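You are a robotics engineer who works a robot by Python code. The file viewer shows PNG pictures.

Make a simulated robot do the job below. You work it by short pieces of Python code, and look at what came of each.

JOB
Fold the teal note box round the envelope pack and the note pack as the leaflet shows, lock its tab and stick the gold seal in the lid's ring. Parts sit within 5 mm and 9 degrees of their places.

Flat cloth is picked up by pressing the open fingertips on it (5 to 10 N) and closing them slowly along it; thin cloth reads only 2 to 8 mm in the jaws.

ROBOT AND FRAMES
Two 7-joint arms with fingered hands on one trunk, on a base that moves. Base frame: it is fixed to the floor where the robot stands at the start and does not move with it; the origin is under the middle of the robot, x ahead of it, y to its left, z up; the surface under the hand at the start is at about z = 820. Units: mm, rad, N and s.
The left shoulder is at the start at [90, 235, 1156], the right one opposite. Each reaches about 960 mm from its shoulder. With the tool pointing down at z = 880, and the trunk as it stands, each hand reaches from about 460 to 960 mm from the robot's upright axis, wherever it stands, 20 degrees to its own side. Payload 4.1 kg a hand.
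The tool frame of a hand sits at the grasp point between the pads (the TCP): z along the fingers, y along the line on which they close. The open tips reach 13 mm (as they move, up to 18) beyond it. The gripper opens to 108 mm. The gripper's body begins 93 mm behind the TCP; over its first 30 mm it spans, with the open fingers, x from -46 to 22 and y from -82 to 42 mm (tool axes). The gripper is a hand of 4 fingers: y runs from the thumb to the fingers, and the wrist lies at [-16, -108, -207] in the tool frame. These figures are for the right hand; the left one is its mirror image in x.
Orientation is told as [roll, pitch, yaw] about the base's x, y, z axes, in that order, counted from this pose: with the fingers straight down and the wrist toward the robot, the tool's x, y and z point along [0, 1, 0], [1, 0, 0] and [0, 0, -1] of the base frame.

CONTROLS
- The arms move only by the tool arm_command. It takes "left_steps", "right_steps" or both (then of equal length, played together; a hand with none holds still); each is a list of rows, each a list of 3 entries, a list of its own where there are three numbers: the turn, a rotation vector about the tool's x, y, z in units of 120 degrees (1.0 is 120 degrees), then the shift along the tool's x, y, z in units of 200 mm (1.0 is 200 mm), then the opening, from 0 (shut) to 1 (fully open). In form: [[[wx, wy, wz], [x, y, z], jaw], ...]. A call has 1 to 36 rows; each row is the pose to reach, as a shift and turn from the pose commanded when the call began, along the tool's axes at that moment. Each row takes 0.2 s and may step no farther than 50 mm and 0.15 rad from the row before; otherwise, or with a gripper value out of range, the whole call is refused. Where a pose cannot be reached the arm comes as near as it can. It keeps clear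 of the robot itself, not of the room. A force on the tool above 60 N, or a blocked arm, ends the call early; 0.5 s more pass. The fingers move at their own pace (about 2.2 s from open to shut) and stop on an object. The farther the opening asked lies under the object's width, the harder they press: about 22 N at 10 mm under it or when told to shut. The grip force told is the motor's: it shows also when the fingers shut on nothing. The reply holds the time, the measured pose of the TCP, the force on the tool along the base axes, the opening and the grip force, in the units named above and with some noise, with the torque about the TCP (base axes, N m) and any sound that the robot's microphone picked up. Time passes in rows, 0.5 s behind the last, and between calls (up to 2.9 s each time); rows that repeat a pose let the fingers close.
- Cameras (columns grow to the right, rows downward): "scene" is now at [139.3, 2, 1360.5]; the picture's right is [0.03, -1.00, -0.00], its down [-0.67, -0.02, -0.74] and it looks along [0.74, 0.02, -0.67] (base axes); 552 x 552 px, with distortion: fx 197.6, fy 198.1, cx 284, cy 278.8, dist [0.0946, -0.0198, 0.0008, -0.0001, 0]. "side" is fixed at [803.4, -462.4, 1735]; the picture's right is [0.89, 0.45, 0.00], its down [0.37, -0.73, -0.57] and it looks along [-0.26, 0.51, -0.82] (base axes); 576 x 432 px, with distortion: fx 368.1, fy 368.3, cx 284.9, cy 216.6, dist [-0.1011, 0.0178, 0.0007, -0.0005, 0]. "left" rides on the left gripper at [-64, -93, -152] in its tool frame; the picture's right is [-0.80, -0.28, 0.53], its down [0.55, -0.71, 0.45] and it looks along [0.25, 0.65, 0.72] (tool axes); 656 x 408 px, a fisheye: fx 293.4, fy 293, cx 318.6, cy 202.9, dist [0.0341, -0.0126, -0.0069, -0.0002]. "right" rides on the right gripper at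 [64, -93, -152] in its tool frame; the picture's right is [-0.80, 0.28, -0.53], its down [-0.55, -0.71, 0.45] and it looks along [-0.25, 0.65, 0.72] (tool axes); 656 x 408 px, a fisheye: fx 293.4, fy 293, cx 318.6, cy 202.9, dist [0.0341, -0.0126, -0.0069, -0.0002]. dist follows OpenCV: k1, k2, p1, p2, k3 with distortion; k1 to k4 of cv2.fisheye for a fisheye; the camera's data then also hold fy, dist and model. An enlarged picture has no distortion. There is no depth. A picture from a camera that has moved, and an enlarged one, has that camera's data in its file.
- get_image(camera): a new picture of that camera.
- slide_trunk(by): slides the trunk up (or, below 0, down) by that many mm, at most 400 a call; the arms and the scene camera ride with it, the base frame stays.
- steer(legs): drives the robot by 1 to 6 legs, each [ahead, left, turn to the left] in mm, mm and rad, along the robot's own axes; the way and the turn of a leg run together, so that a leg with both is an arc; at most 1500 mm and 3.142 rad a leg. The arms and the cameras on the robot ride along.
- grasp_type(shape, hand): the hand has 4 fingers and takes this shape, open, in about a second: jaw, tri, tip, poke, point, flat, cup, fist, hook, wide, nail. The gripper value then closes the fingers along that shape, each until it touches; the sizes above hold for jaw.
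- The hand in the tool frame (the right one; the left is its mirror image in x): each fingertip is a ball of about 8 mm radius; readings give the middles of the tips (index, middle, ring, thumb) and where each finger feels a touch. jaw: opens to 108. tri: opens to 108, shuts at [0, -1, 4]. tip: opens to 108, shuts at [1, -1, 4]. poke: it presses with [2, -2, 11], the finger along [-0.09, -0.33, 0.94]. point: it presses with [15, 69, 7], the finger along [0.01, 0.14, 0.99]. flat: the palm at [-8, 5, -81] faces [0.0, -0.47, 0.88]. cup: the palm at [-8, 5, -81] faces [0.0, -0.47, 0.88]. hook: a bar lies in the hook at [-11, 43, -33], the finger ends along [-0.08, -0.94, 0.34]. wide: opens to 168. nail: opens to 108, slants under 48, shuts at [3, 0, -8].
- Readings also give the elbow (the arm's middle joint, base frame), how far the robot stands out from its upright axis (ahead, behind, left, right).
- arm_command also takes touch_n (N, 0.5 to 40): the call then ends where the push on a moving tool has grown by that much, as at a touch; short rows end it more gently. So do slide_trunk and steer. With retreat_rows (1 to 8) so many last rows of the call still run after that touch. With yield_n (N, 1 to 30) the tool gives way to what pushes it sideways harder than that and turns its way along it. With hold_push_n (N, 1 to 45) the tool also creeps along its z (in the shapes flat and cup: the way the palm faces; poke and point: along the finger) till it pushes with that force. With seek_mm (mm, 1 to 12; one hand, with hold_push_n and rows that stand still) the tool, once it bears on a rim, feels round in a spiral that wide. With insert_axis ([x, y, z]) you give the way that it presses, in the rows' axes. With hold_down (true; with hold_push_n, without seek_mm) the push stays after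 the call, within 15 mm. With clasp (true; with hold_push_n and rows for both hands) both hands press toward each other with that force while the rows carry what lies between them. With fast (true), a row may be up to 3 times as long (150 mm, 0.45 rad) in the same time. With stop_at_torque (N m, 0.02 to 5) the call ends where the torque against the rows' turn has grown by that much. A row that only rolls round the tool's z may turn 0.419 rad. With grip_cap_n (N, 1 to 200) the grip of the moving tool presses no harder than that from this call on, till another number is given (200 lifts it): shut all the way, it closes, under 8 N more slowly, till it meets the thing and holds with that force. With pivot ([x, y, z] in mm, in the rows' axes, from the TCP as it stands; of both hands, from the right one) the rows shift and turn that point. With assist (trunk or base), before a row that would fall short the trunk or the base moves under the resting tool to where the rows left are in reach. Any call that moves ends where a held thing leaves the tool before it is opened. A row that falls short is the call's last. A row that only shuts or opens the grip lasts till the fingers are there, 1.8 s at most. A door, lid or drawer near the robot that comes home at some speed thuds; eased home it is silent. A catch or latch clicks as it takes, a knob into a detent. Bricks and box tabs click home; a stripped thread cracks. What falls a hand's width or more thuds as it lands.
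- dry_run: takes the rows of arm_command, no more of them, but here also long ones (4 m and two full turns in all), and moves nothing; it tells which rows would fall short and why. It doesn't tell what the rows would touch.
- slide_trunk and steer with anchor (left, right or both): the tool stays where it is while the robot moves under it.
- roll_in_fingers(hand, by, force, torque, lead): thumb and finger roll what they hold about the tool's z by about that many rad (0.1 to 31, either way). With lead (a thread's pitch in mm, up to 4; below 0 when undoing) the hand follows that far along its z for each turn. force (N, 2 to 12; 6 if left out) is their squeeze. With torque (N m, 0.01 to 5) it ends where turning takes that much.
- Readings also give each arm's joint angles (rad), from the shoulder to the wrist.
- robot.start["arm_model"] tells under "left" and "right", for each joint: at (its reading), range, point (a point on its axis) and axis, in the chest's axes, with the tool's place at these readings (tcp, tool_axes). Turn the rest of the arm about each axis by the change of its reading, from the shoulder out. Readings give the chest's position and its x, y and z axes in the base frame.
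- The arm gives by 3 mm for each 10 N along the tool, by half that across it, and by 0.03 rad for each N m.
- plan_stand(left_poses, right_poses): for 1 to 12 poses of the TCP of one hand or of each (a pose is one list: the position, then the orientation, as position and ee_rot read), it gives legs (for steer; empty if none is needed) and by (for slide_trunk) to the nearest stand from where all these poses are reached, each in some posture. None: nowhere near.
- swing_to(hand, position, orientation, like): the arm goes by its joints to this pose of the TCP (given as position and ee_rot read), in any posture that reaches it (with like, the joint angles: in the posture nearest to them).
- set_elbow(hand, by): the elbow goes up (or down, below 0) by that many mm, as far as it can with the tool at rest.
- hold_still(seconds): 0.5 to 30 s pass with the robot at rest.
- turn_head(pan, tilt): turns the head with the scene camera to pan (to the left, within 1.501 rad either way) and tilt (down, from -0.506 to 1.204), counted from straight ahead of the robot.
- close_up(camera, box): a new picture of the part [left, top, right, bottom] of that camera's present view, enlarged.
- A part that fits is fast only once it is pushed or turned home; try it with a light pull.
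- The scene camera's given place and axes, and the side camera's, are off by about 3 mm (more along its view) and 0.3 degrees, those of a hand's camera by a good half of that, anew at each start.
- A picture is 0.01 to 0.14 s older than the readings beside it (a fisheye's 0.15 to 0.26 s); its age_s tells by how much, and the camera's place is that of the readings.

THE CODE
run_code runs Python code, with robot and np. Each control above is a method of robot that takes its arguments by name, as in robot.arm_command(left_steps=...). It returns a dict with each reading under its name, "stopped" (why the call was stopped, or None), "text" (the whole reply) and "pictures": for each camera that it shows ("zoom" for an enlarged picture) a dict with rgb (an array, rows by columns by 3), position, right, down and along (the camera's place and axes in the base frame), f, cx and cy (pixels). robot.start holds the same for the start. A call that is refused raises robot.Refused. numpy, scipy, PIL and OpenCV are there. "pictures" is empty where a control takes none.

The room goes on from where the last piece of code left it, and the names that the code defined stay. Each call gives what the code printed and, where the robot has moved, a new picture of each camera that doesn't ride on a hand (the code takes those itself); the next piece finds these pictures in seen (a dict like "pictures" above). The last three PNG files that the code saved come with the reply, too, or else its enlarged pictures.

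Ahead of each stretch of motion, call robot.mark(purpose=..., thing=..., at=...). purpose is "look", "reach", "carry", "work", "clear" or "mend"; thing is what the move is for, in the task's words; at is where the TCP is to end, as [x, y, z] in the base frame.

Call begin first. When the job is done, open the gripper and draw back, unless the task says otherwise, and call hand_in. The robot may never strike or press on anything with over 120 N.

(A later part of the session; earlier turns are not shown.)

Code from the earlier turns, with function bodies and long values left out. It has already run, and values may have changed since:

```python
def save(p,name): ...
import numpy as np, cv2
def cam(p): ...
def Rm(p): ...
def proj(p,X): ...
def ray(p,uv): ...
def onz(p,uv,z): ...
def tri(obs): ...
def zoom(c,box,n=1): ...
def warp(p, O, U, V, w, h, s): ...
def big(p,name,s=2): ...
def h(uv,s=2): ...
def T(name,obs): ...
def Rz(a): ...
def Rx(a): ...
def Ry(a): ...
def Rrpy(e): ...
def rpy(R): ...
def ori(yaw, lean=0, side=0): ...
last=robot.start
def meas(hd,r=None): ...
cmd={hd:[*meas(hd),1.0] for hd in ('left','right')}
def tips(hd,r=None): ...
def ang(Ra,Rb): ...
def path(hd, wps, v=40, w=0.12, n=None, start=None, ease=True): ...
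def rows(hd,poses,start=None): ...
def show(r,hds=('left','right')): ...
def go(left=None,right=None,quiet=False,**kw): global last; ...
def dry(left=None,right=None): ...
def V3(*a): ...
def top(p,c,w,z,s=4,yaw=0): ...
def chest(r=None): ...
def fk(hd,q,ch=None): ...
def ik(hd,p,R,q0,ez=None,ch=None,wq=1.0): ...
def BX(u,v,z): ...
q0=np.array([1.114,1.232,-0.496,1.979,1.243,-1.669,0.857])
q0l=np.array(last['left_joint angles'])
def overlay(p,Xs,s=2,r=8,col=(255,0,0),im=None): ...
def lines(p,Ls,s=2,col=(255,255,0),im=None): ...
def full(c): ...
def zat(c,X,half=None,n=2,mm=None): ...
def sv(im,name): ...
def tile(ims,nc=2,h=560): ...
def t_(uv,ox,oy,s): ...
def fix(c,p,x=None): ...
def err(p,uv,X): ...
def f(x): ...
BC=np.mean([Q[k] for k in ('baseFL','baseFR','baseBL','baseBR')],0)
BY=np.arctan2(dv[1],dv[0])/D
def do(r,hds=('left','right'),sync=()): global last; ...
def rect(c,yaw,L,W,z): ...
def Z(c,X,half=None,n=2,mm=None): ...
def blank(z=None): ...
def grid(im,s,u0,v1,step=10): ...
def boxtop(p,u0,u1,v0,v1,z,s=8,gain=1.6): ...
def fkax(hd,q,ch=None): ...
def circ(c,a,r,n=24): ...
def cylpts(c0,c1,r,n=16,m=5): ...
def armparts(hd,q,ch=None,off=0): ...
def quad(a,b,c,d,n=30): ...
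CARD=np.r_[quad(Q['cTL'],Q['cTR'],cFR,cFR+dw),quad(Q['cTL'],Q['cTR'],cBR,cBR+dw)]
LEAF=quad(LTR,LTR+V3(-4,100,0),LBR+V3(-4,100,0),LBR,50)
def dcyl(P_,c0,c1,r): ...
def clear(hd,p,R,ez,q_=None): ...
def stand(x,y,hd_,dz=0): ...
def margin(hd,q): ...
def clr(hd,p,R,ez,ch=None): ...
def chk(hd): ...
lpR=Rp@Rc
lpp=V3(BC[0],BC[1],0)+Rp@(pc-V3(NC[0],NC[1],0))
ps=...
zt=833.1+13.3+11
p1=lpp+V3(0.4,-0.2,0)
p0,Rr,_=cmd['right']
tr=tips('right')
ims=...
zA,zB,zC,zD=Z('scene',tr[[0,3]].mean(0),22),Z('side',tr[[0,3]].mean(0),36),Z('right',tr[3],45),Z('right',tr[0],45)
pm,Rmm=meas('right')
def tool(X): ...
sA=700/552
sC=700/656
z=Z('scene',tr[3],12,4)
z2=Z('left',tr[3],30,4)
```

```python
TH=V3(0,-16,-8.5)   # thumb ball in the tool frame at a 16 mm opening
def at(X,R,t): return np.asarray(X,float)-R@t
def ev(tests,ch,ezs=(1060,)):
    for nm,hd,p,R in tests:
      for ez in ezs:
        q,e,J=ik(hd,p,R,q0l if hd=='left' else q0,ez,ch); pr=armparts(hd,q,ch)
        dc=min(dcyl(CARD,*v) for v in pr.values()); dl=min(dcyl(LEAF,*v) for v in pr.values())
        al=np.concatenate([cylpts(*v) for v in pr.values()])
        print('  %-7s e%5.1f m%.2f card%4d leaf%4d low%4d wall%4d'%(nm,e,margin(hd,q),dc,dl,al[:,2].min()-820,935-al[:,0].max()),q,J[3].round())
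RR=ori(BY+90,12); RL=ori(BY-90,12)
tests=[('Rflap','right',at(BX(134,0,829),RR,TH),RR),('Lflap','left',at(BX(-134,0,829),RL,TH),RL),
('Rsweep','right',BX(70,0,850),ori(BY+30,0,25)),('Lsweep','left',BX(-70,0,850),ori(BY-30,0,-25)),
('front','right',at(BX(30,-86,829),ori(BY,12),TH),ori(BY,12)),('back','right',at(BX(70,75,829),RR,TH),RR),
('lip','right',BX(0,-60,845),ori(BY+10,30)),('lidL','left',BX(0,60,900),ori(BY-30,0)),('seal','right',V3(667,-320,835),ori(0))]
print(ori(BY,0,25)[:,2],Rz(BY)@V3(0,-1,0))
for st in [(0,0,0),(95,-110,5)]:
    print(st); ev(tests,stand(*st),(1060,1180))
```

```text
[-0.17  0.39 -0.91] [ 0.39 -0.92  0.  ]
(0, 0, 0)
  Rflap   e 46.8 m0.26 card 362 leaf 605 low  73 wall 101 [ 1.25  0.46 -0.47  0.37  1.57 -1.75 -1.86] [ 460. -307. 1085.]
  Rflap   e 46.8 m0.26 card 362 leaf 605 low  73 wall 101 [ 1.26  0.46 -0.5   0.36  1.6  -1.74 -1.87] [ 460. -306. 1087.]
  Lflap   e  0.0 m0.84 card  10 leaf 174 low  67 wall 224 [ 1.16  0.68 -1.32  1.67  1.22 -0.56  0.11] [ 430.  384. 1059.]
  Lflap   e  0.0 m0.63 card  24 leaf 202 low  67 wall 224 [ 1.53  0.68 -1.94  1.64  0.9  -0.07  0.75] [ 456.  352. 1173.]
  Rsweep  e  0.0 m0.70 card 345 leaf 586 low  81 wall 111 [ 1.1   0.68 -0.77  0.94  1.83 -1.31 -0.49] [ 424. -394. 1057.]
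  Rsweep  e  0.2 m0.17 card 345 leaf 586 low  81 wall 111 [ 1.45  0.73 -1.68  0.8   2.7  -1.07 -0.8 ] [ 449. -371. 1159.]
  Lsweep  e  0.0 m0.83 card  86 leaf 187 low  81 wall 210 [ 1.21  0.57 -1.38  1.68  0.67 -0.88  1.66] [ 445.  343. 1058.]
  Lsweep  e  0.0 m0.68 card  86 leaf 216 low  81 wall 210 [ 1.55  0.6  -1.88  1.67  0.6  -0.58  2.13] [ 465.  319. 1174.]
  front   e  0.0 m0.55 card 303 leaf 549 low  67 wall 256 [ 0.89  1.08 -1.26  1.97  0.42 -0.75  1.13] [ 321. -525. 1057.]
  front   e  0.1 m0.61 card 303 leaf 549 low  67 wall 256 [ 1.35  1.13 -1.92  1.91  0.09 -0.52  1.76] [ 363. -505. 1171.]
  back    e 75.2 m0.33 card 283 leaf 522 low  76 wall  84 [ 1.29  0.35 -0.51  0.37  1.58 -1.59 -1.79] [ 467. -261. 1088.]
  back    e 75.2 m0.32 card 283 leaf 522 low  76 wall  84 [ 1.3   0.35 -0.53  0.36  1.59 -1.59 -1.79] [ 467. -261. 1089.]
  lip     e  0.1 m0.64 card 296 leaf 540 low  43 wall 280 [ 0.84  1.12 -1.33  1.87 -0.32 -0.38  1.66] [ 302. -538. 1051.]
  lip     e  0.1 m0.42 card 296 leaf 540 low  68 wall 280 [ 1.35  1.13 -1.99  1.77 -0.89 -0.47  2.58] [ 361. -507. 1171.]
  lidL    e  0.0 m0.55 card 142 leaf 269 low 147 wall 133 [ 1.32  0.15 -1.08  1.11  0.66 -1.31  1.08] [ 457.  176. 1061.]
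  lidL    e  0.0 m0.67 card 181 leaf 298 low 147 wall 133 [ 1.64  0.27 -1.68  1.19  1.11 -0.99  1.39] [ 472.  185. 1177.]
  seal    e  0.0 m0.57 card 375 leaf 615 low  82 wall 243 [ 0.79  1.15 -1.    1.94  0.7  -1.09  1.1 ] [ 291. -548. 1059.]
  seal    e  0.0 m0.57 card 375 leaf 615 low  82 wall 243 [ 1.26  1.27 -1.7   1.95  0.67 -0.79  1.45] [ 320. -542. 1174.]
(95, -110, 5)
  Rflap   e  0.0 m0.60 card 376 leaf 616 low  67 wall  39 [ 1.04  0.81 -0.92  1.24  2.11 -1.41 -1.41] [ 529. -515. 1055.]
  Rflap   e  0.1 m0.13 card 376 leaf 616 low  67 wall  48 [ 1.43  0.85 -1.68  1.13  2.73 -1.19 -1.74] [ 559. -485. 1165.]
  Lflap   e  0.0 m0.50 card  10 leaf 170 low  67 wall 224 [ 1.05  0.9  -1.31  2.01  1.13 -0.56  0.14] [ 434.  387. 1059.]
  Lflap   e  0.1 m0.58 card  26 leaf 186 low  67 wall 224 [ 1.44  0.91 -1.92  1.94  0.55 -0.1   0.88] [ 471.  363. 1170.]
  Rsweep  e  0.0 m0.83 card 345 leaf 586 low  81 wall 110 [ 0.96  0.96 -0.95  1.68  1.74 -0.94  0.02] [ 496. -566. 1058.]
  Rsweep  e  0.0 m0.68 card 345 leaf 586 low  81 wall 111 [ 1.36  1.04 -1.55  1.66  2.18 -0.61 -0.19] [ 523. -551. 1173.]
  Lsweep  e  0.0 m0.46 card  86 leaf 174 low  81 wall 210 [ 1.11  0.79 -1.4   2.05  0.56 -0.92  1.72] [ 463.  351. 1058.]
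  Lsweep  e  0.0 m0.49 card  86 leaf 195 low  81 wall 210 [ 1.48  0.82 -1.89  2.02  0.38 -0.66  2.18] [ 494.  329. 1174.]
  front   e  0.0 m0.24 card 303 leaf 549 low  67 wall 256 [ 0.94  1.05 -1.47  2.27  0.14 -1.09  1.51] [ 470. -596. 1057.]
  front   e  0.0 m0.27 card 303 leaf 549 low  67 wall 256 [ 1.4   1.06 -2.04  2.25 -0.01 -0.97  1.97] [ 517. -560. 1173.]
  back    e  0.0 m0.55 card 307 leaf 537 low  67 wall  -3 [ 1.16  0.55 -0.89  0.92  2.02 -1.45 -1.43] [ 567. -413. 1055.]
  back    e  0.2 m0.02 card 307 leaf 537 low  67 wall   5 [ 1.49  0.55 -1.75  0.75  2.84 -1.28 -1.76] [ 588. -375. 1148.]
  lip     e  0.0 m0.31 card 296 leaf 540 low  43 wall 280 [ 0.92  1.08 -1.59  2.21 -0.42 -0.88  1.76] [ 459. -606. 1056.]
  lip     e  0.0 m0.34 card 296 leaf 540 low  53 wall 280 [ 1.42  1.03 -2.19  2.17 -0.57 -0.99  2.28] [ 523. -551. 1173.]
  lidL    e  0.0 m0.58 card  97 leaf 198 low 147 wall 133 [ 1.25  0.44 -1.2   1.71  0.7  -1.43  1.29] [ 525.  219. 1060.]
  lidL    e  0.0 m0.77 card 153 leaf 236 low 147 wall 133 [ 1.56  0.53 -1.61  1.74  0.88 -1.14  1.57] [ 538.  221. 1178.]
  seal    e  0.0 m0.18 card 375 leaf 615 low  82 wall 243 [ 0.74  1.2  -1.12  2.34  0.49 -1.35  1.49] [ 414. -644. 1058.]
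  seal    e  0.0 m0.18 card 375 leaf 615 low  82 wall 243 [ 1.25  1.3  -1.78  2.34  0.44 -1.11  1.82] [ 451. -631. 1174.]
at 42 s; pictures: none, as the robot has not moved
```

```python
def simulate(hd,ps,ch=None,q=None,verbose=False):
    qq=np.array(last[hd+'_joint angles']) if q is None else q; out=[]
    for p,R,g in ps:
        qq,e,J=ik(hd,p,R,qq,None,ch); pr=armparts(hd,qq,ch); al=np.concatenate([cylpts(*v) for v in pr.values()])
        out.append((min(dcyl(CARD,*v) for v in pr.values()),min(dcyl(LEAF,*v) for v in pr.values()),al[:,2].min()-820,935-al[:,0].max(),margin(hd,qq),-e))
    out=np.array(out)
    if verbose: print(out.round(1))
    print(hd,len(ps),'rows; min card,leaf,low,wall,margin,-err',out.min(0).round(2),'end',out[-1,:4].round(),qq,J[3].round()); return qq
V0=-20
lpre=at(BX(-136,V0,890),RL,TH)
p0,Rr,_=cmd['left']
ps=[(p0,Rr,0.80)]+path('left',[(p0+V3(0,0,40),Rr,0.88),(lpre+V3(10,-25,15),ori(BY-55,6),1.0),(lpre,RL,1.0)],v=35,start=(p0,Rr,0.80))
qq=simulate('left',ps)
simulate('left',[(at(BX(-136,V0,z),RL,TH),RL,0) for z in (870,850,829)],q=qq)
dry(left=ps)
```

```text
left 19 rows; min card,leaf,low,wall,margin,-err [ 65.28 205.1   96.5  195.15   0.47  -0.  ] end [ 65. 205. 128. 243.] [ 1.68  0.74 -2.05  1.69  0.34  0.02  1.4 ] [ 449.  354. 1229.]
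left 3 rows; min card,leaf,low,wall,margin,-err [ 41.62 181.09  67.1  243.32   0.54  -0.  ] end [ 42. 181.  67. 243.] [ 1.53  0.7  -1.99  1.62  0.29 -0.01  1.35] [ 455.  356. 1171.]
every row is in reach
left fingertips at the last pose, as now bent (base frame): [[664.0, -81.0, 889.0], [680.0, -73.0, 890.0], [673.0, -10.0, 953.0], [644.0, 2.0, 873.0]]
at 42 s; pictures: scene, side
```

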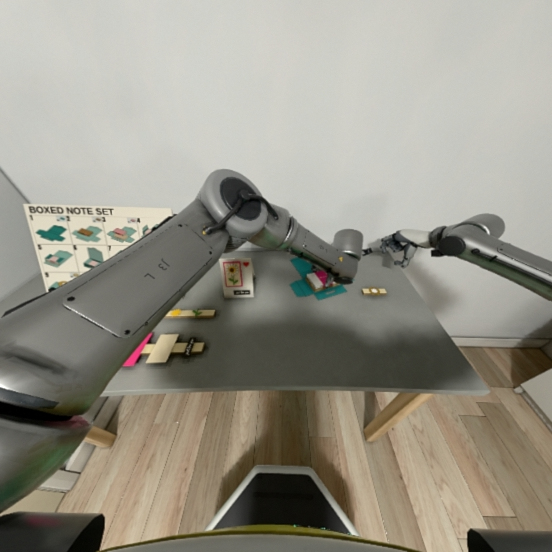

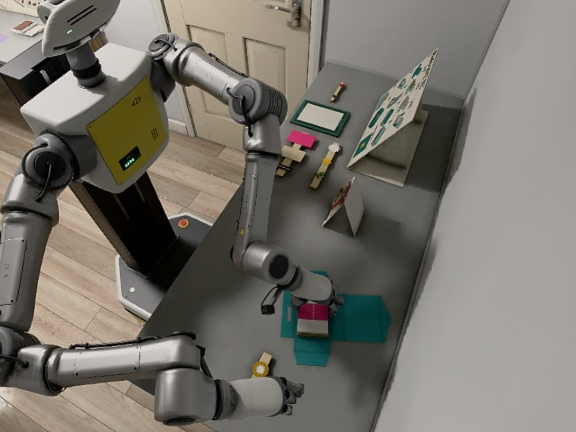

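```python
robot.mark(purpose='clear',thing='note pack',at=lpre.tolist())
go(left=ps); chk('left')
robot.mark(purpose='reach',thing='side walls of the note box',at=at(BX(-136,V0,829),RL,TH).tolist())
do(robot.grasp_type(shape='nail',hand='left'),('left',))
z=Z('side',BX(0,0,840),48); im=lines(z,blank(),2,(255,0,0)); im=lines(z,[rect(BC,BY,73.7,105.1,847)],2,im=im); sv(im,'a.png')
r=robot.steer(legs=[[90,-114,0.087]],anchor='both'); do(r); print(r['robot x, y, heading'],r['chest position'],r['chest axes']); chk('left'); chk('right')
z=Z('scene',BX(0,0,840),46); im=lines(z,blank(),2,(255,0,0)); im=lines(z,[rect(BC,BY,73.7,105.1,847)],2,im=im); sv(im,'b.png')
```

```text
t 47.3 stopped: None
left p [656.1, -38.6, 885.8] rpy [ -0.1 -12.  -66.7] F [0.0, 0.3, 0.3] open 105.5 grip 0.0 elb [449.2, 358.8, 1229.6]
   tips [[-9.0, 61.2, 4.0], [9.1, 61.8, 3.9], [27.9, -8.2, -60.5], [7.4, -60.3, 1.2]] err [1.5 0.4 0.8] 0.12 q [1.693, 0.75, -2.051, 1.71, 0.353, 0.014, 1.395]
  > left joints allow a turn about the tool's z of: [6.283, -2.793]
left card 65 leaf 204 low 129
t 48.2 stopped: None
left p [656.2, -38.5, 885.8] rpy [ -0.1 -12.  -66.5] F [-0.2, -0.5, 0.0] open 103.7 grip 0.2 elb [449.2, 358.8, 1229.6]
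   tips [[-1.3, 60.6, 4.4], [9.9, -4.9, -48.5], [27.9, -8.2, -60.5], [7.4, -60.3, 1.2]] err [1.6 0.5 0.8] 0.24 q [1.693, 0.75, -2.051, 1.71, 0.354, 0.012, 1.396]
t 52.0 stopped: None
left p [655.0, -38.5, 884.5] rpy [ -0.1 -11.9 -67.1] F [-0.7, 0.2, 0.2] open 103.7 grip 0.1 elb [459.8, 361.2, 1233.4]
   tips [[-1.3, 60.6, 4.4], [9.4, -4.3, -51.2], [27.9, -8.2, -60.5], [7.4, -60.3, 1.2]] err [ 0.4  0.5 -0.5] 0.39 q [1.646, 0.979, -2.049, 2.018, 0.229, -0.042, 1.318]
right p [738.6, -367.1, 925.4] rpy [  0.2 -15.3  31.1] F [0.1, -0.1, 0.0] open 43.4 grip 0.1 elb [349.2, -688.5, 1075.8]
   tips [[-0.1, 28.7, -7.7], [-10.2, -4.1, -50.8], [-26.8, -7.5, -60.2], [-0.6, -30.0, -8.5]] err [-1.7 -1.8  0.4] 0.38 q [0.515, 1.344, -0.621, 2.196, 0.866, -0.761, 0.649]
[91.0, -114.5, 0.082] [98.6, -109.7, 1138.3] [[0.9963, 0.0853, -0.0041], [-0.0853, 0.9964, 0.0009], [0.0042, -0.0006, 1.0]]
left card 64 leaf 202 low 128
right card 487 leaf 730 low 166
at 52 s; pictures: scene, side, a.png, b.png
```

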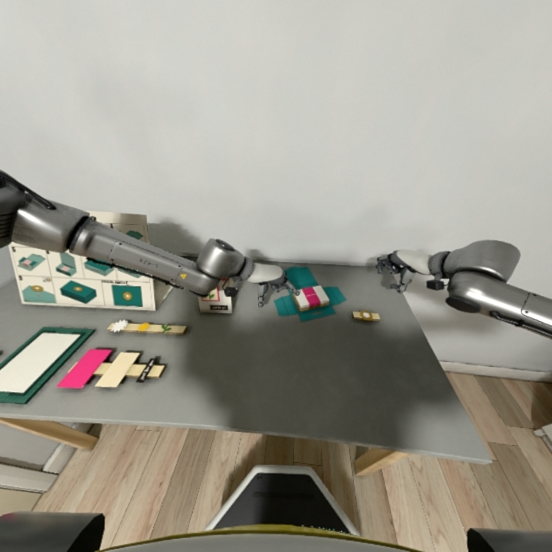

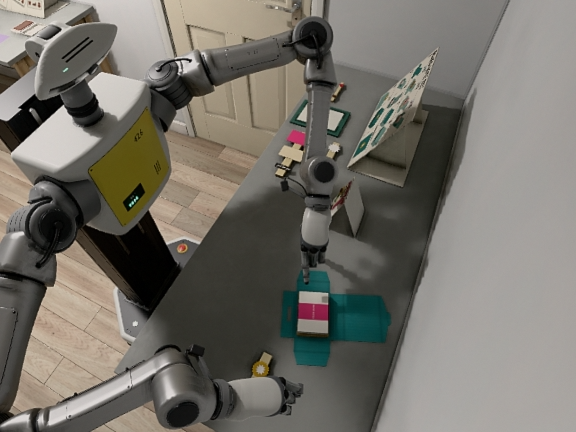

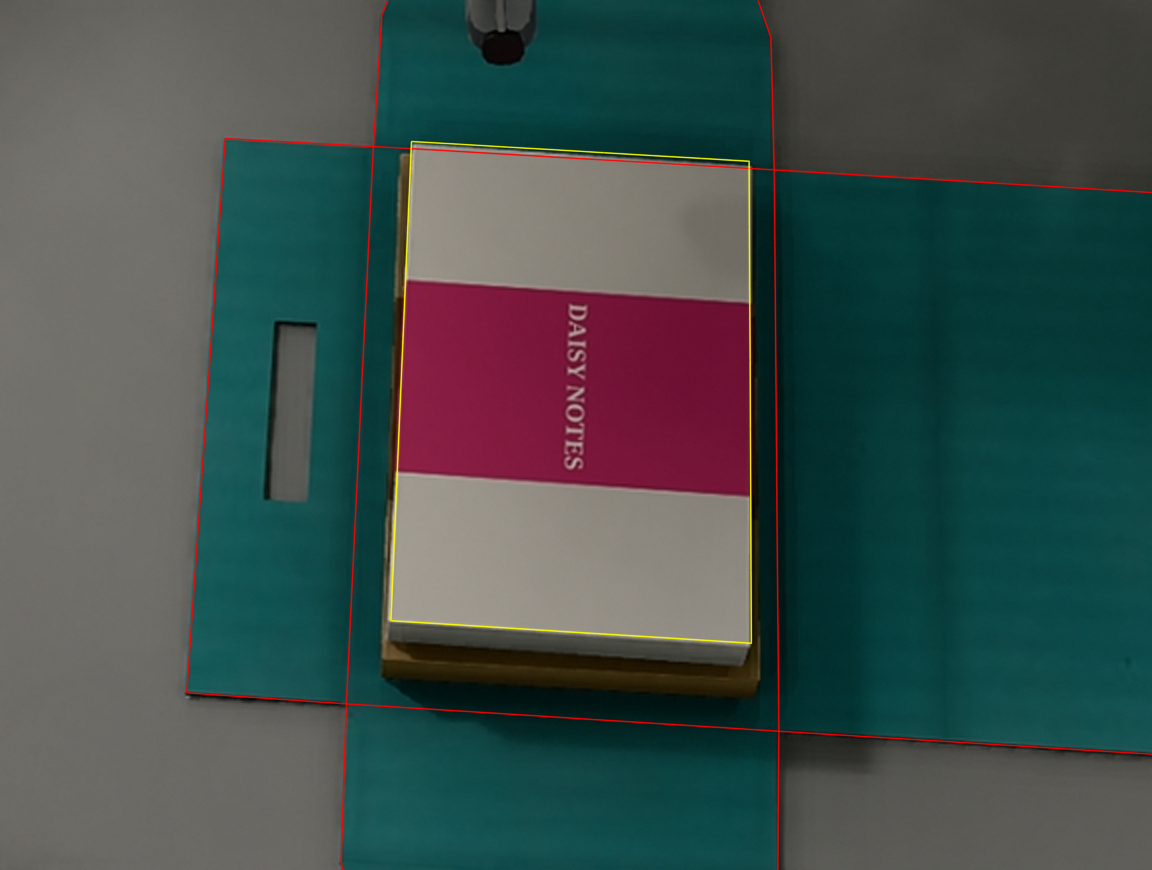

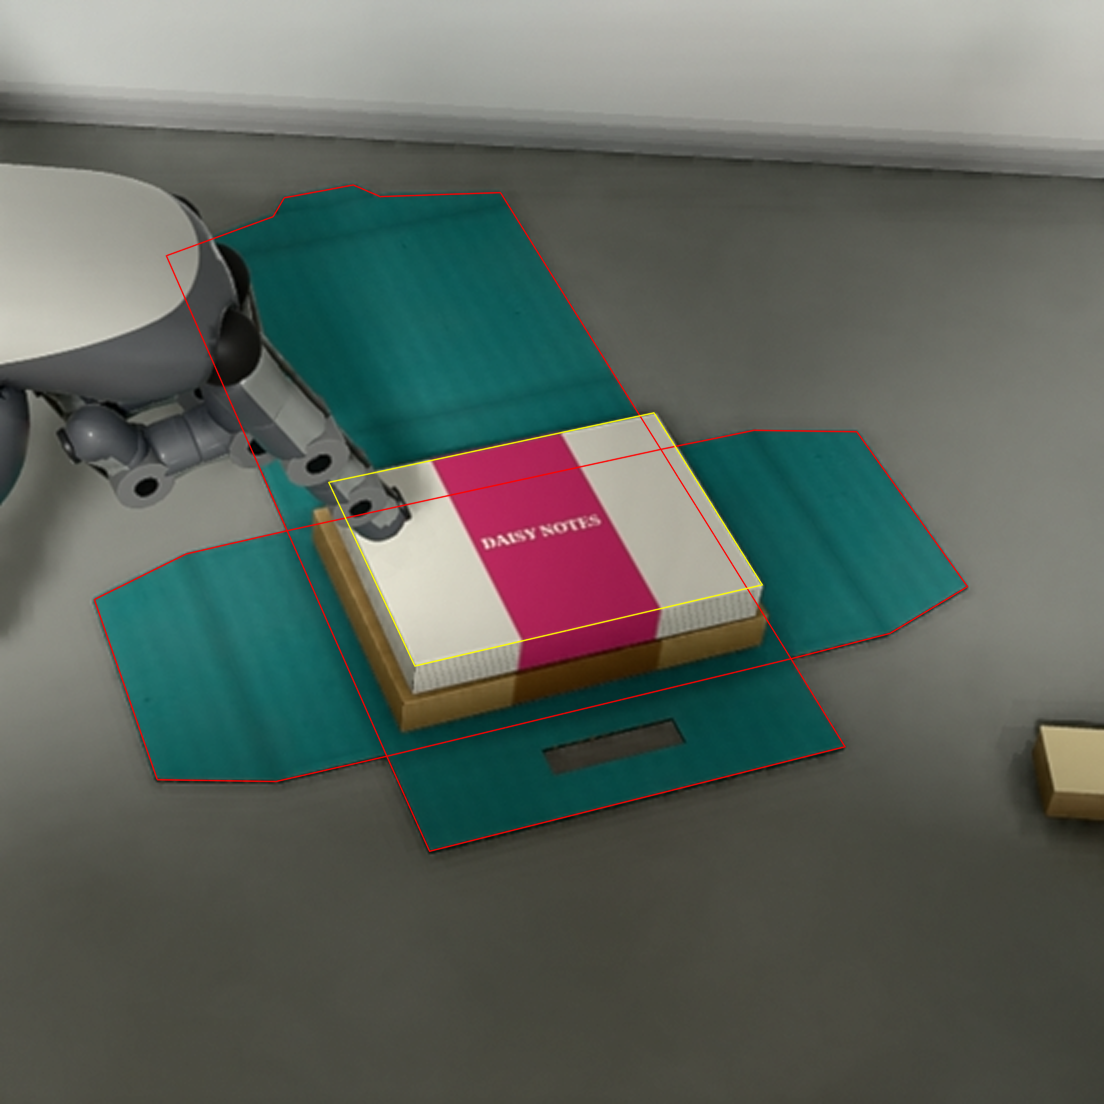

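```python
for hd in ('left','right'): cmd[hd][0],cmd[hd][1]=meas(hd)
G=0.15
pr_=path('right',[(at(BX(150,-25,880),RR,TH),ori(BY+75,12),G),(at(BX(137,V0,838),RR,TH),RR,G)],v=25,w=0.11)
pl_=path('left',[(at(BX(-137,V0,872),RL,TH),RL,0.3),(at(BX(-137,V0,838),RL,TH),RL,G)],n=len(pr_))
simulate('right',pr_); simulate('left',pl_)
go(left=pl_,right=pr_,grip_cap_n=200); chk('left'); chk('right')
def UV(X):
    d=(np.atleast_2d(X)-BC)@Rz(BY); return np.c_[-d[:,1],d[:,0],np.atleast_2d(X)[:,2]].round(1)
print(UV(tips('left')),UV(tips('right')))
ims=[]
for hd in ('left','right'):
    t=tips(hd); z=Z('scene',t[3],16,3); ims.append(lines(z,blank(),2,(255,0,0),im=overlay(z,t)))
for hd in ('left','right'):
    t=tips(hd); z=Z(hd,t[3],50); ims.append(lines(z,blank(),2,(255,0,0),im=overlay(z,t)))
sv(tile(ims,2,700),'a.png')
```

```text
right 17 rows; min card,leaf,low,wall,margin,-err [383.   624.17  76.21  55.27   0.33  -0.01] end [383. 624.  76.  55.] [ 0.95  0.82 -0.73  1.36  2.01 -1.49 -1.31] [ 510. -531. 1025.]
left 17 rows; min card,leaf,low,wall,margin,-err [ 43.33 181.33  76.1  242.5    0.51  -0.  ] end [ 43. 181.  76. 244.] [ 1.49  0.94 -1.98  1.95  0.18 -0.07  1.28] [ 470.  364. 1181.]
t 56.6 stopped: None
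left p [655.0, -38.4, 833.5] rpy [ -0.1 -11.9 -66.6] F [0.3, -0.5, 0.4] open 16.1 grip 0.1 elb [466.7, 363.3, 1181.4]
   tips [[-1.1, 16.3, -8.4], [9.4, -4.3, -51.2], [27.9, -8.2, -60.5], [-1.2, -16.7, -8.5]] err [ 0.8 -0.3  0.5] 0.24 q [1.499, 0.946, -1.986, 1.972, 0.185, -0.086, 1.274]
right p [749.4, -257.5, 833.3] rpy [  0.2 -12.1 112.9] F [-0.1, 0.7, 0.4] open 17.1 grip 0.0 elb [512.4, -539.1, 1034.8]
   tips [[2.5, 16.3, -8.6], [-9.3, -5.3, -51.1], [-27.3, -8.5, -59.1], [0.7, -15.8, -8.5]] err [0.8 0.4 0.3] 0.38 q [0.965, 0.853, -0.78, 1.379, 2.049, -1.449, -1.304]
  > left joints allow a turn about the tool's z of: [6.283, -2.443]
  > right joints allow a turn about the tool's z of: [3.84, -1.92]
left card 44 leaf 181 low 77
right card 383 leaf 624 low 76
[[-104.8  -20.4  845.1]
 [-133.8   -9.9  882.7]
 [-139.5    8.6  891. ]
 [-137.1  -20.6  838.4]] [[105.4 -21.5 845.1]
 [135.5  -9.7 882.1]
 [140.4   8.3 889.2]
 [136.8 -19.9 838.3]]
at 57 s; pictures: scene, side, a.png
```

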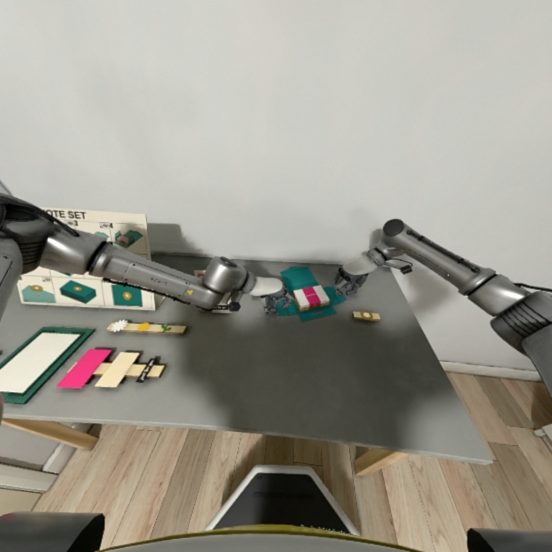

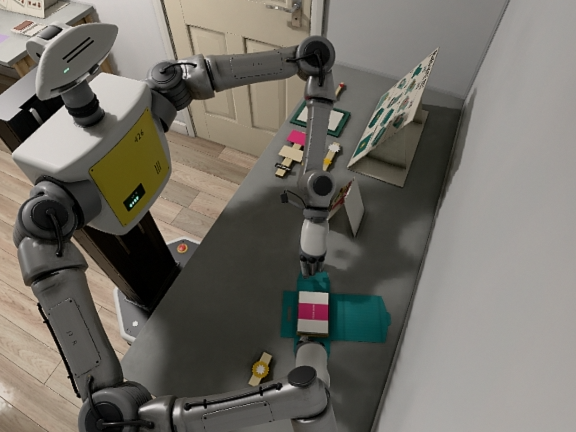

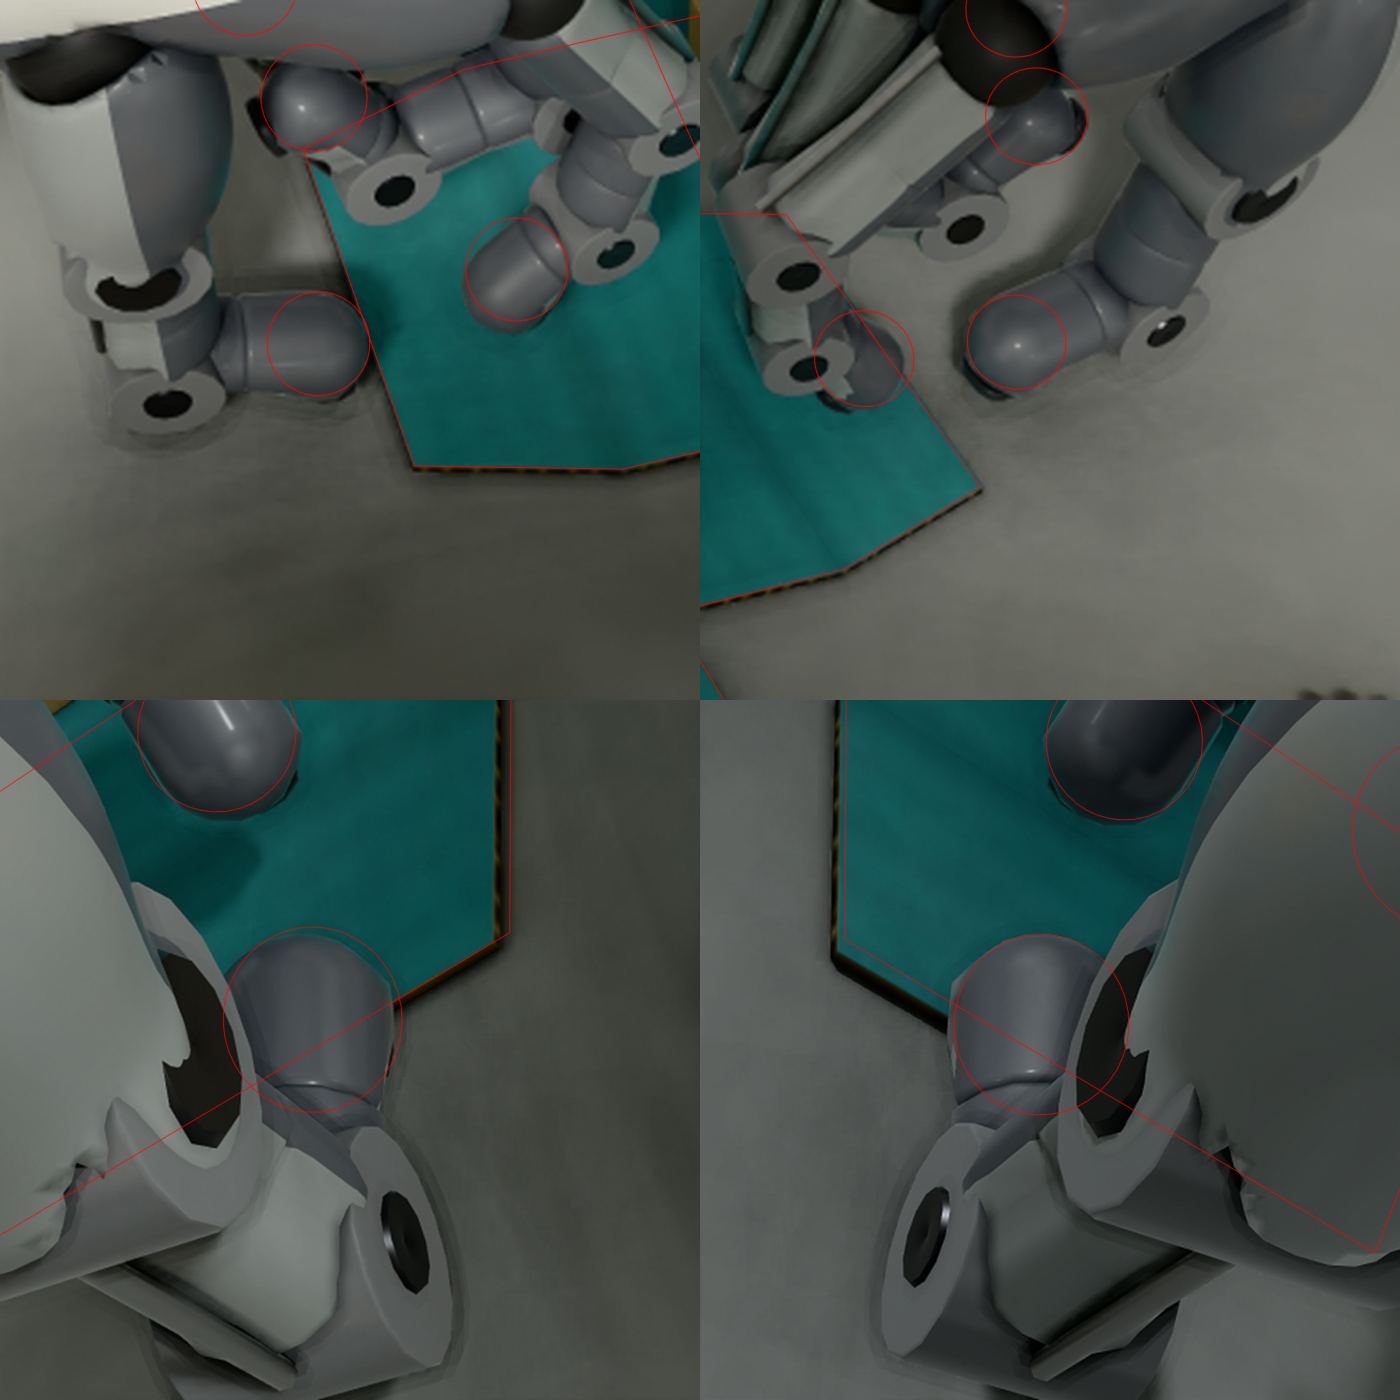

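```python
def sh(hd,du=0,dv=0,dz=0,R=None,g=None):
    p,R_,g_=cmd[hd]; return (p+Rz(BY)@V3(dv,-du,dz),R_ if R is None else R,g_ if g is None else g)
def touchinfo(hd,r=None):
    r=r or last; t=r.get(hd+'_touch'); p,R=meas(hd,r); print(hd,'tips uv',UV(tips(hd,r))[[0,3]].tolist(),'touch',t, 'F(u,v,z)',UVd(r.get(hd+'_mean force',r[hd+'_ft_force'])))
def UVd(F): d=np.array(F,float)@Rz(BY); return V3(-d[1],d[0],d[2]).round(2)
dzs=[-3,-5.5,-7,-8,-8.7,-9.4,-10.1,-10.8,-11.5,-12.2]
cL=list(cmd['left']); cR=list(cmd['right'])
go(left=[sh('left',dz=d) for d in dzs],right=[sh('right',dz=d) for d in dzs],touch_n=1.5)
touchinfo('left'); touchinfo('right')
```

```text
t 59.0 stopped: stopped in row 9 (right hand): the force on the tool changed by as much as was asked; the commanded pose now lies on the row's line, as far along as the tool got
left p [653.3, -40.6, 824.3] rpy [ -0.1 -11.9 -66.6] F [0.8, -0.5, -0.2] open 16.1 grip 0.0 elb [470.2, 362.7, 1171.6]
   tips [[-1.1, 16.3, -8.4], [9.4, -4.3, -51.2], [27.9, -8.2, -60.5], [-1.2, -16.7, -8.5]] err [0. 0. 0.] 0.0 q [1.47, 0.934, -1.974, 1.957, 0.178, -0.091, 1.264]
right p [750.5, -257.2, 823.3] rpy [  0.2 -12.1 112.9] F [-0.6, -0.9, 1.0] open 15.9 grip 0.1 elb [509.9, -538.1, 1029.8]
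   tips [[2.5, 16.3, -8.6], [-9.3, -5.3, -51.1], [-27.3, -8.5, -59.1], [0.7, -15.8, -8.5]] err [0. 0. 0.] 0.0 q [0.956, 0.841, -0.782, 1.365, 2.039, -1.447, -1.318]
  > right_touch: [-, -, -, [5.7, -20.8, -0.9]]
  > left joints allow a turn about the tool's z of: [6.283, -2.443]
  > right joints allow a turn about the tool's z of: [3.84, -1.92]
  > stopped in row 9 (right hand): the force on the tool changed by as much as was asked; the commanded pose now lies on the row's line, as far along as the tool got
left tips uv [[-103.4, -22.8, 835.9], [-135.7, -23.0, 829.2]] touch None F(u,v,z) [ 0.78  0.54 -0.2 ]
right tips uv [[105.6, -20.3, 835.1], [137.0, -18.7, 828.3]] touch [None, None, None, [5.7, -20.8, -0.9]] F(u,v,z) [ 0.59 -0.91  1.  ]
at 59 s; pictures: scene, side
```

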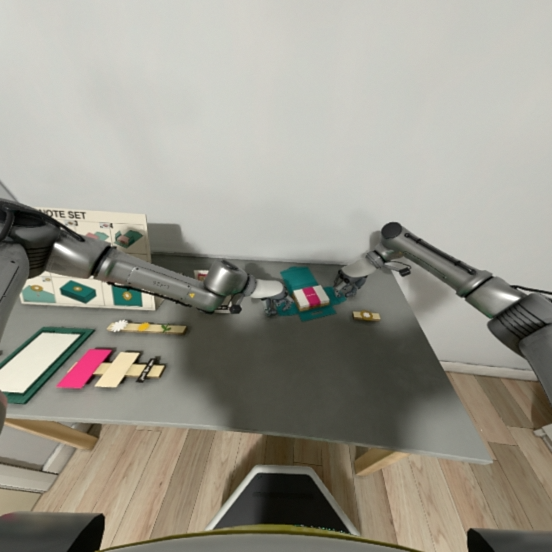

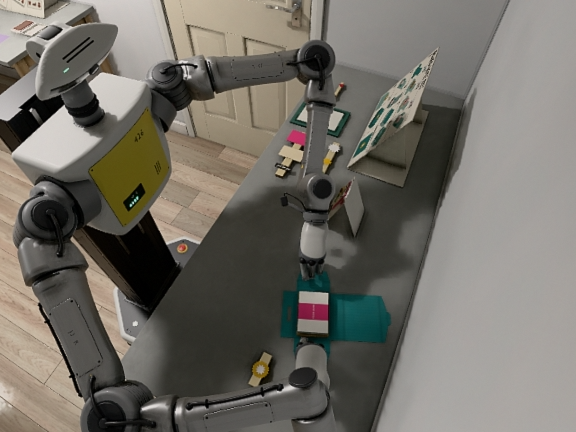

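```python
def bright(im,g=1.8,gam=0.75): return (np.clip((im/255.*g),0,1)**gam*255).astype(np.uint8)
tl,tr=tips('left'),tips('right')
ims=[]
for c,X,hf in (('scene',tl[3]-V3(0,0,4),6),('scene',tr[3]-V3(0,0,4),6),('left',(tr[3]+tr[0])/2,24),('right',(tl[3]+tl[0])/2,24)):
    try:
        z=Z(c,X,hf,8); ims.append(bright(z['rgb'],1.4))
    except Exception as e: print(c,e)
sv(tile(ims,2,700),'a.png')
ims=[]
for c,X,hf in (('left',tl[1],50),('right',tr[1],50),('scene',tl[1],8),('scene',tr[0],8)):
    try:
        z=Z(c,X,hf,6); ims.append(bright(z['rgb'],1.4))
    except Exception as e: print(c,e)
sv(tile(ims,2,700),'b.png')
```

```text
at 59 s; pictures: a.png, b.png
```

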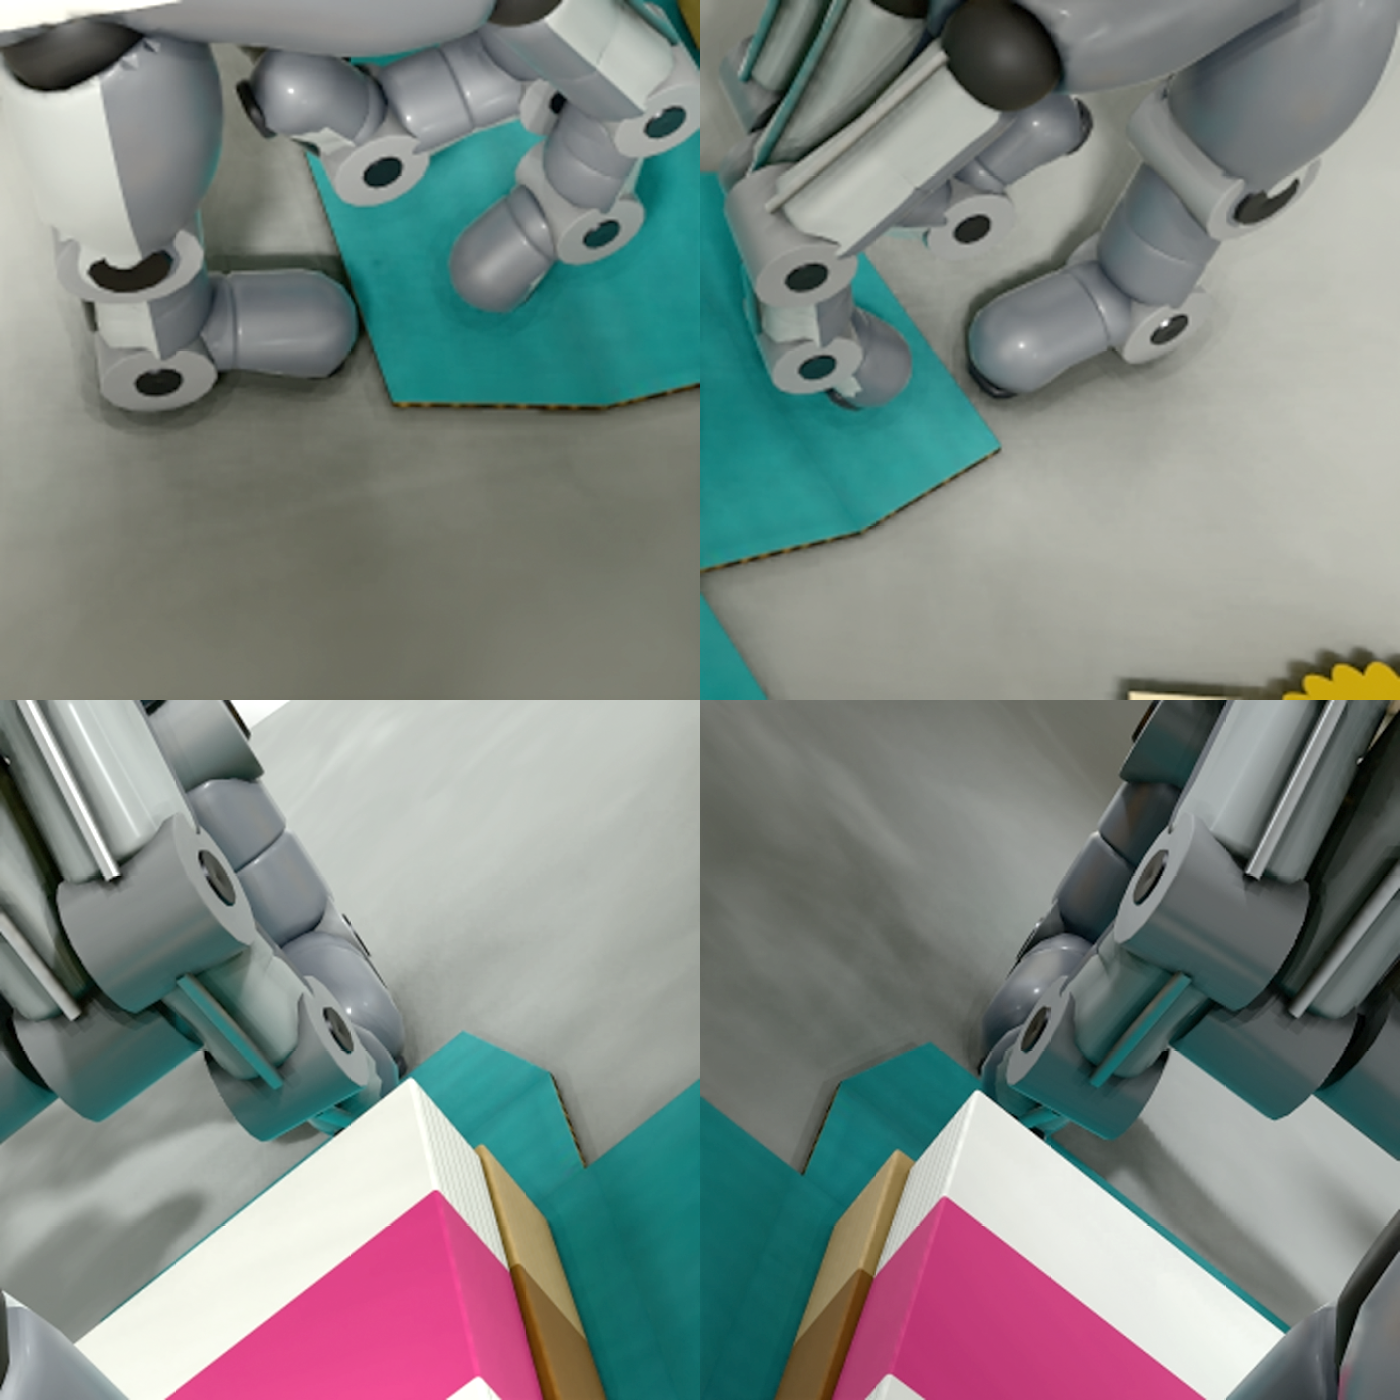

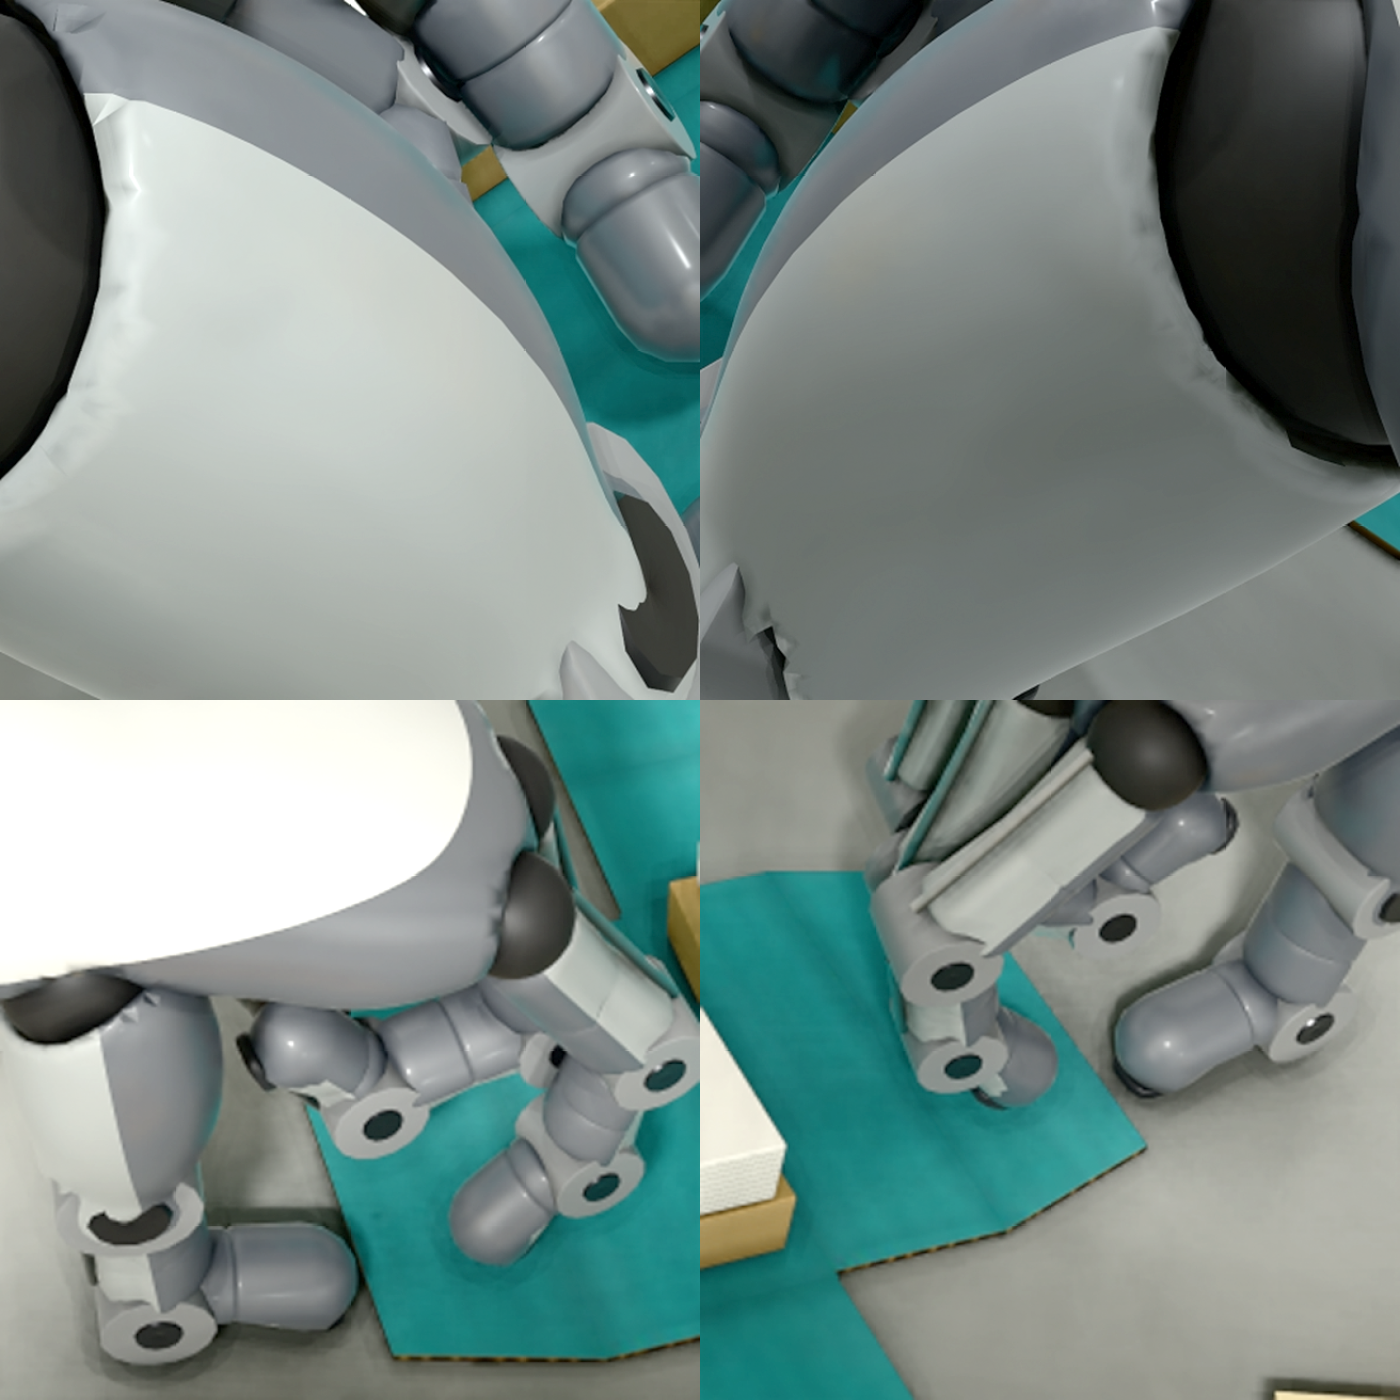

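```python
def about(hd,R,du=0,dv=0,dz=0,t=None,g=None):
    t=TH if t is None else t
    p,R_,g_=cmd[hd]; X=p+R_@t+Rz(BY)@V3(dv,-du,dz); return (X-R@t,R,g_ if g is None else g)
ls=[10,8,6,4,4,4,4]
go(left=[about('left',ori(BY-90,l),du=-1.0*min(1,(i+1)/4)) for i,l in enumerate(ls)],right=[about('right',ori(BY+90,l)) for l in ls],hold_push_n=1.5)
touchinfo('left'); touchinfo('right')
```

```text
t 60.8 stopped: None
left p [654.8, -36.7, 821.4] rpy [  0.   -4.3 -66.8] F [0.3, -0.6, 3.1] open 16.1 grip 0.1 elb [487.2, 323.8, 1223.5]
   tips [[-2.8, 16.0, -6.4], [9.4, -4.3, -51.2], [27.9, -8.2, -60.5], [-1.1, -17.1, -9.4]] err [0. 0. 0.] 0.0 q [1.655, 0.853, -2.154, 1.953, 0.276, -0.089, 1.304]
right p [749.6, -259.1, 822.0] rpy [ -0.2  -4.  113.5] F [0.8, -0.3, 2.1] open 15.8 grip 0.1 elb [512.9, -536.5, 1040.2]
   tips [[2.5, 16.1, -7.2], [-9.1, -3.8, -51.3], [-27.3, -8.5, -59.1], [0.7, -15.8, -8.5]] err [0. 0. 0.] 0.0 q [0.984, 0.857, -0.84, 1.457, 1.927, -1.415, -1.236]
  > left_mean force: [0.36, -0.1, 1.7]
  > left_touch: [[-6.4, 13.2, 1.6], -, -, -]
  > right_mean force: [0.31, 0.39, 2.33]
  > right_touch: [[6.3, 12.9, 0.9], -, -, -]
  > left joints allow a turn about the tool's z of: [6.283, -2.443]
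  > right joints allow a turn about the tool's z of: [3.665, -2.094]
left tips uv [[-105.2, -21.7, 829.0], [-138.4, -19.9, 829.5]] touch [[-6.4, 13.2, 1.6], None, None, None] F(u,v,z) [0.23 0.29 1.7 ]
right tips uv [[105.6, -22.1, 830.3], [137.5, -20.2, 829.4]] touch [[6.3, 12.9, 0.9], None, None, None] F(u,v,z) [-0.24  0.44  2.33]
at 61 s; pictures: scene, side
```

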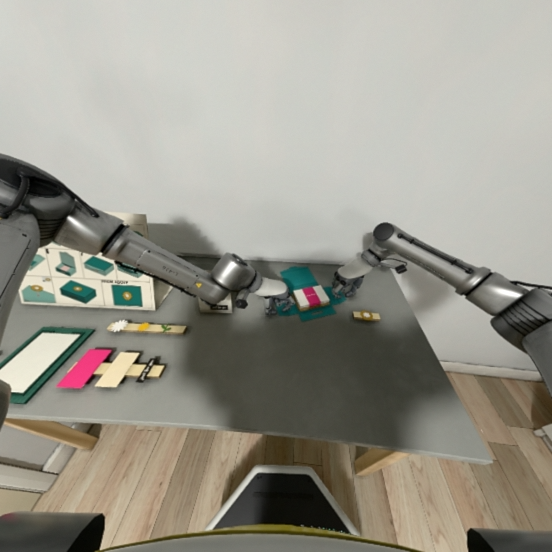

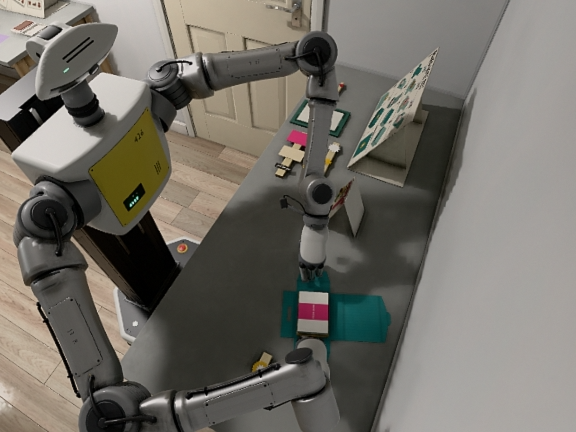

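```python
ls=[5.5,7,7.5,7.5,7.5,7.5,7.5]; fr=[0.1,0.3,0.55,0.8,1,1,1]
go(left=[about('left',ori(BY-90,l),du=6.4*f_) for l,f_ in zip(ls,fr)],right=[about('right',ori(BY+90,l),du=-5.5*f_) for l,f_ in zip(ls,fr)],hold_push_n=1.2)
touchinfo('left'); touchinfo('right')
```

```text
t 62.7 stopped: None
left p [655.4, -43.1, 822.3] rpy [  0.2  -7.3 -66.9] F [0.5, 2.0, 3.8] open 15.2 grip 0.1 elb [484.5, 338.0, 1202.3]
   tips [[-2.8, 16.0, -6.4], [9.4, -4.3, -51.2], [27.9, -8.2, -60.5], [-0.3, -17.4, -8.2]] err [0. 0. 0.] 0.0 q [1.588, 0.874, -2.082, 1.95, 0.244, -0.099, 1.288]
right p [748.6, -253.2, 821.0] rpy [  0.   -7.3 113.5] F [0.0, -1.6, 1.2] open 16.2 grip 0.0 elb [509.0, -534.3, 1033.7]
   tips [[2.5, 16.1, -7.2], [-9.1, -3.8, -51.3], [-27.3, -8.5, -59.1], [0.9, -16.7, -9.7]] err [0. 0. 0.] 0.0 q [0.97, 0.848, -0.813, 1.433, 1.967, -1.422, -1.262]
  > left_mean force: [-0.32, 1.79, 2.32]
  > left_touch: [-, -, -, [-1.0, -13.4, -0.7]]
  > right_mean force: [0.87, -1.73, 1.45]
  > right_touch: [-, -, -, [-1.1, -12.1, -0.3]]
  > left joints allow a turn about the tool's z of: [6.283, -2.443]
  > right joints allow a turn about the tool's z of: [3.665, -2.094]
left tips uv [[-99.5, -23.7, 830.7], [-132.8, -21.1, 828.2]] touch [None, None, None, [-1.0, -13.4, -0.7]] F(u,v,z) [-1.77  0.41  2.32]
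right tips uv [[100.3, -20.7, 830.2], [133.1, -18.9, 828.5]] touch [None, None, None, [-1.1, -12.1, -0.3]] F(u,v,z) [1.93 0.12 1.45]
at 63 s; pictures: scene, side
```

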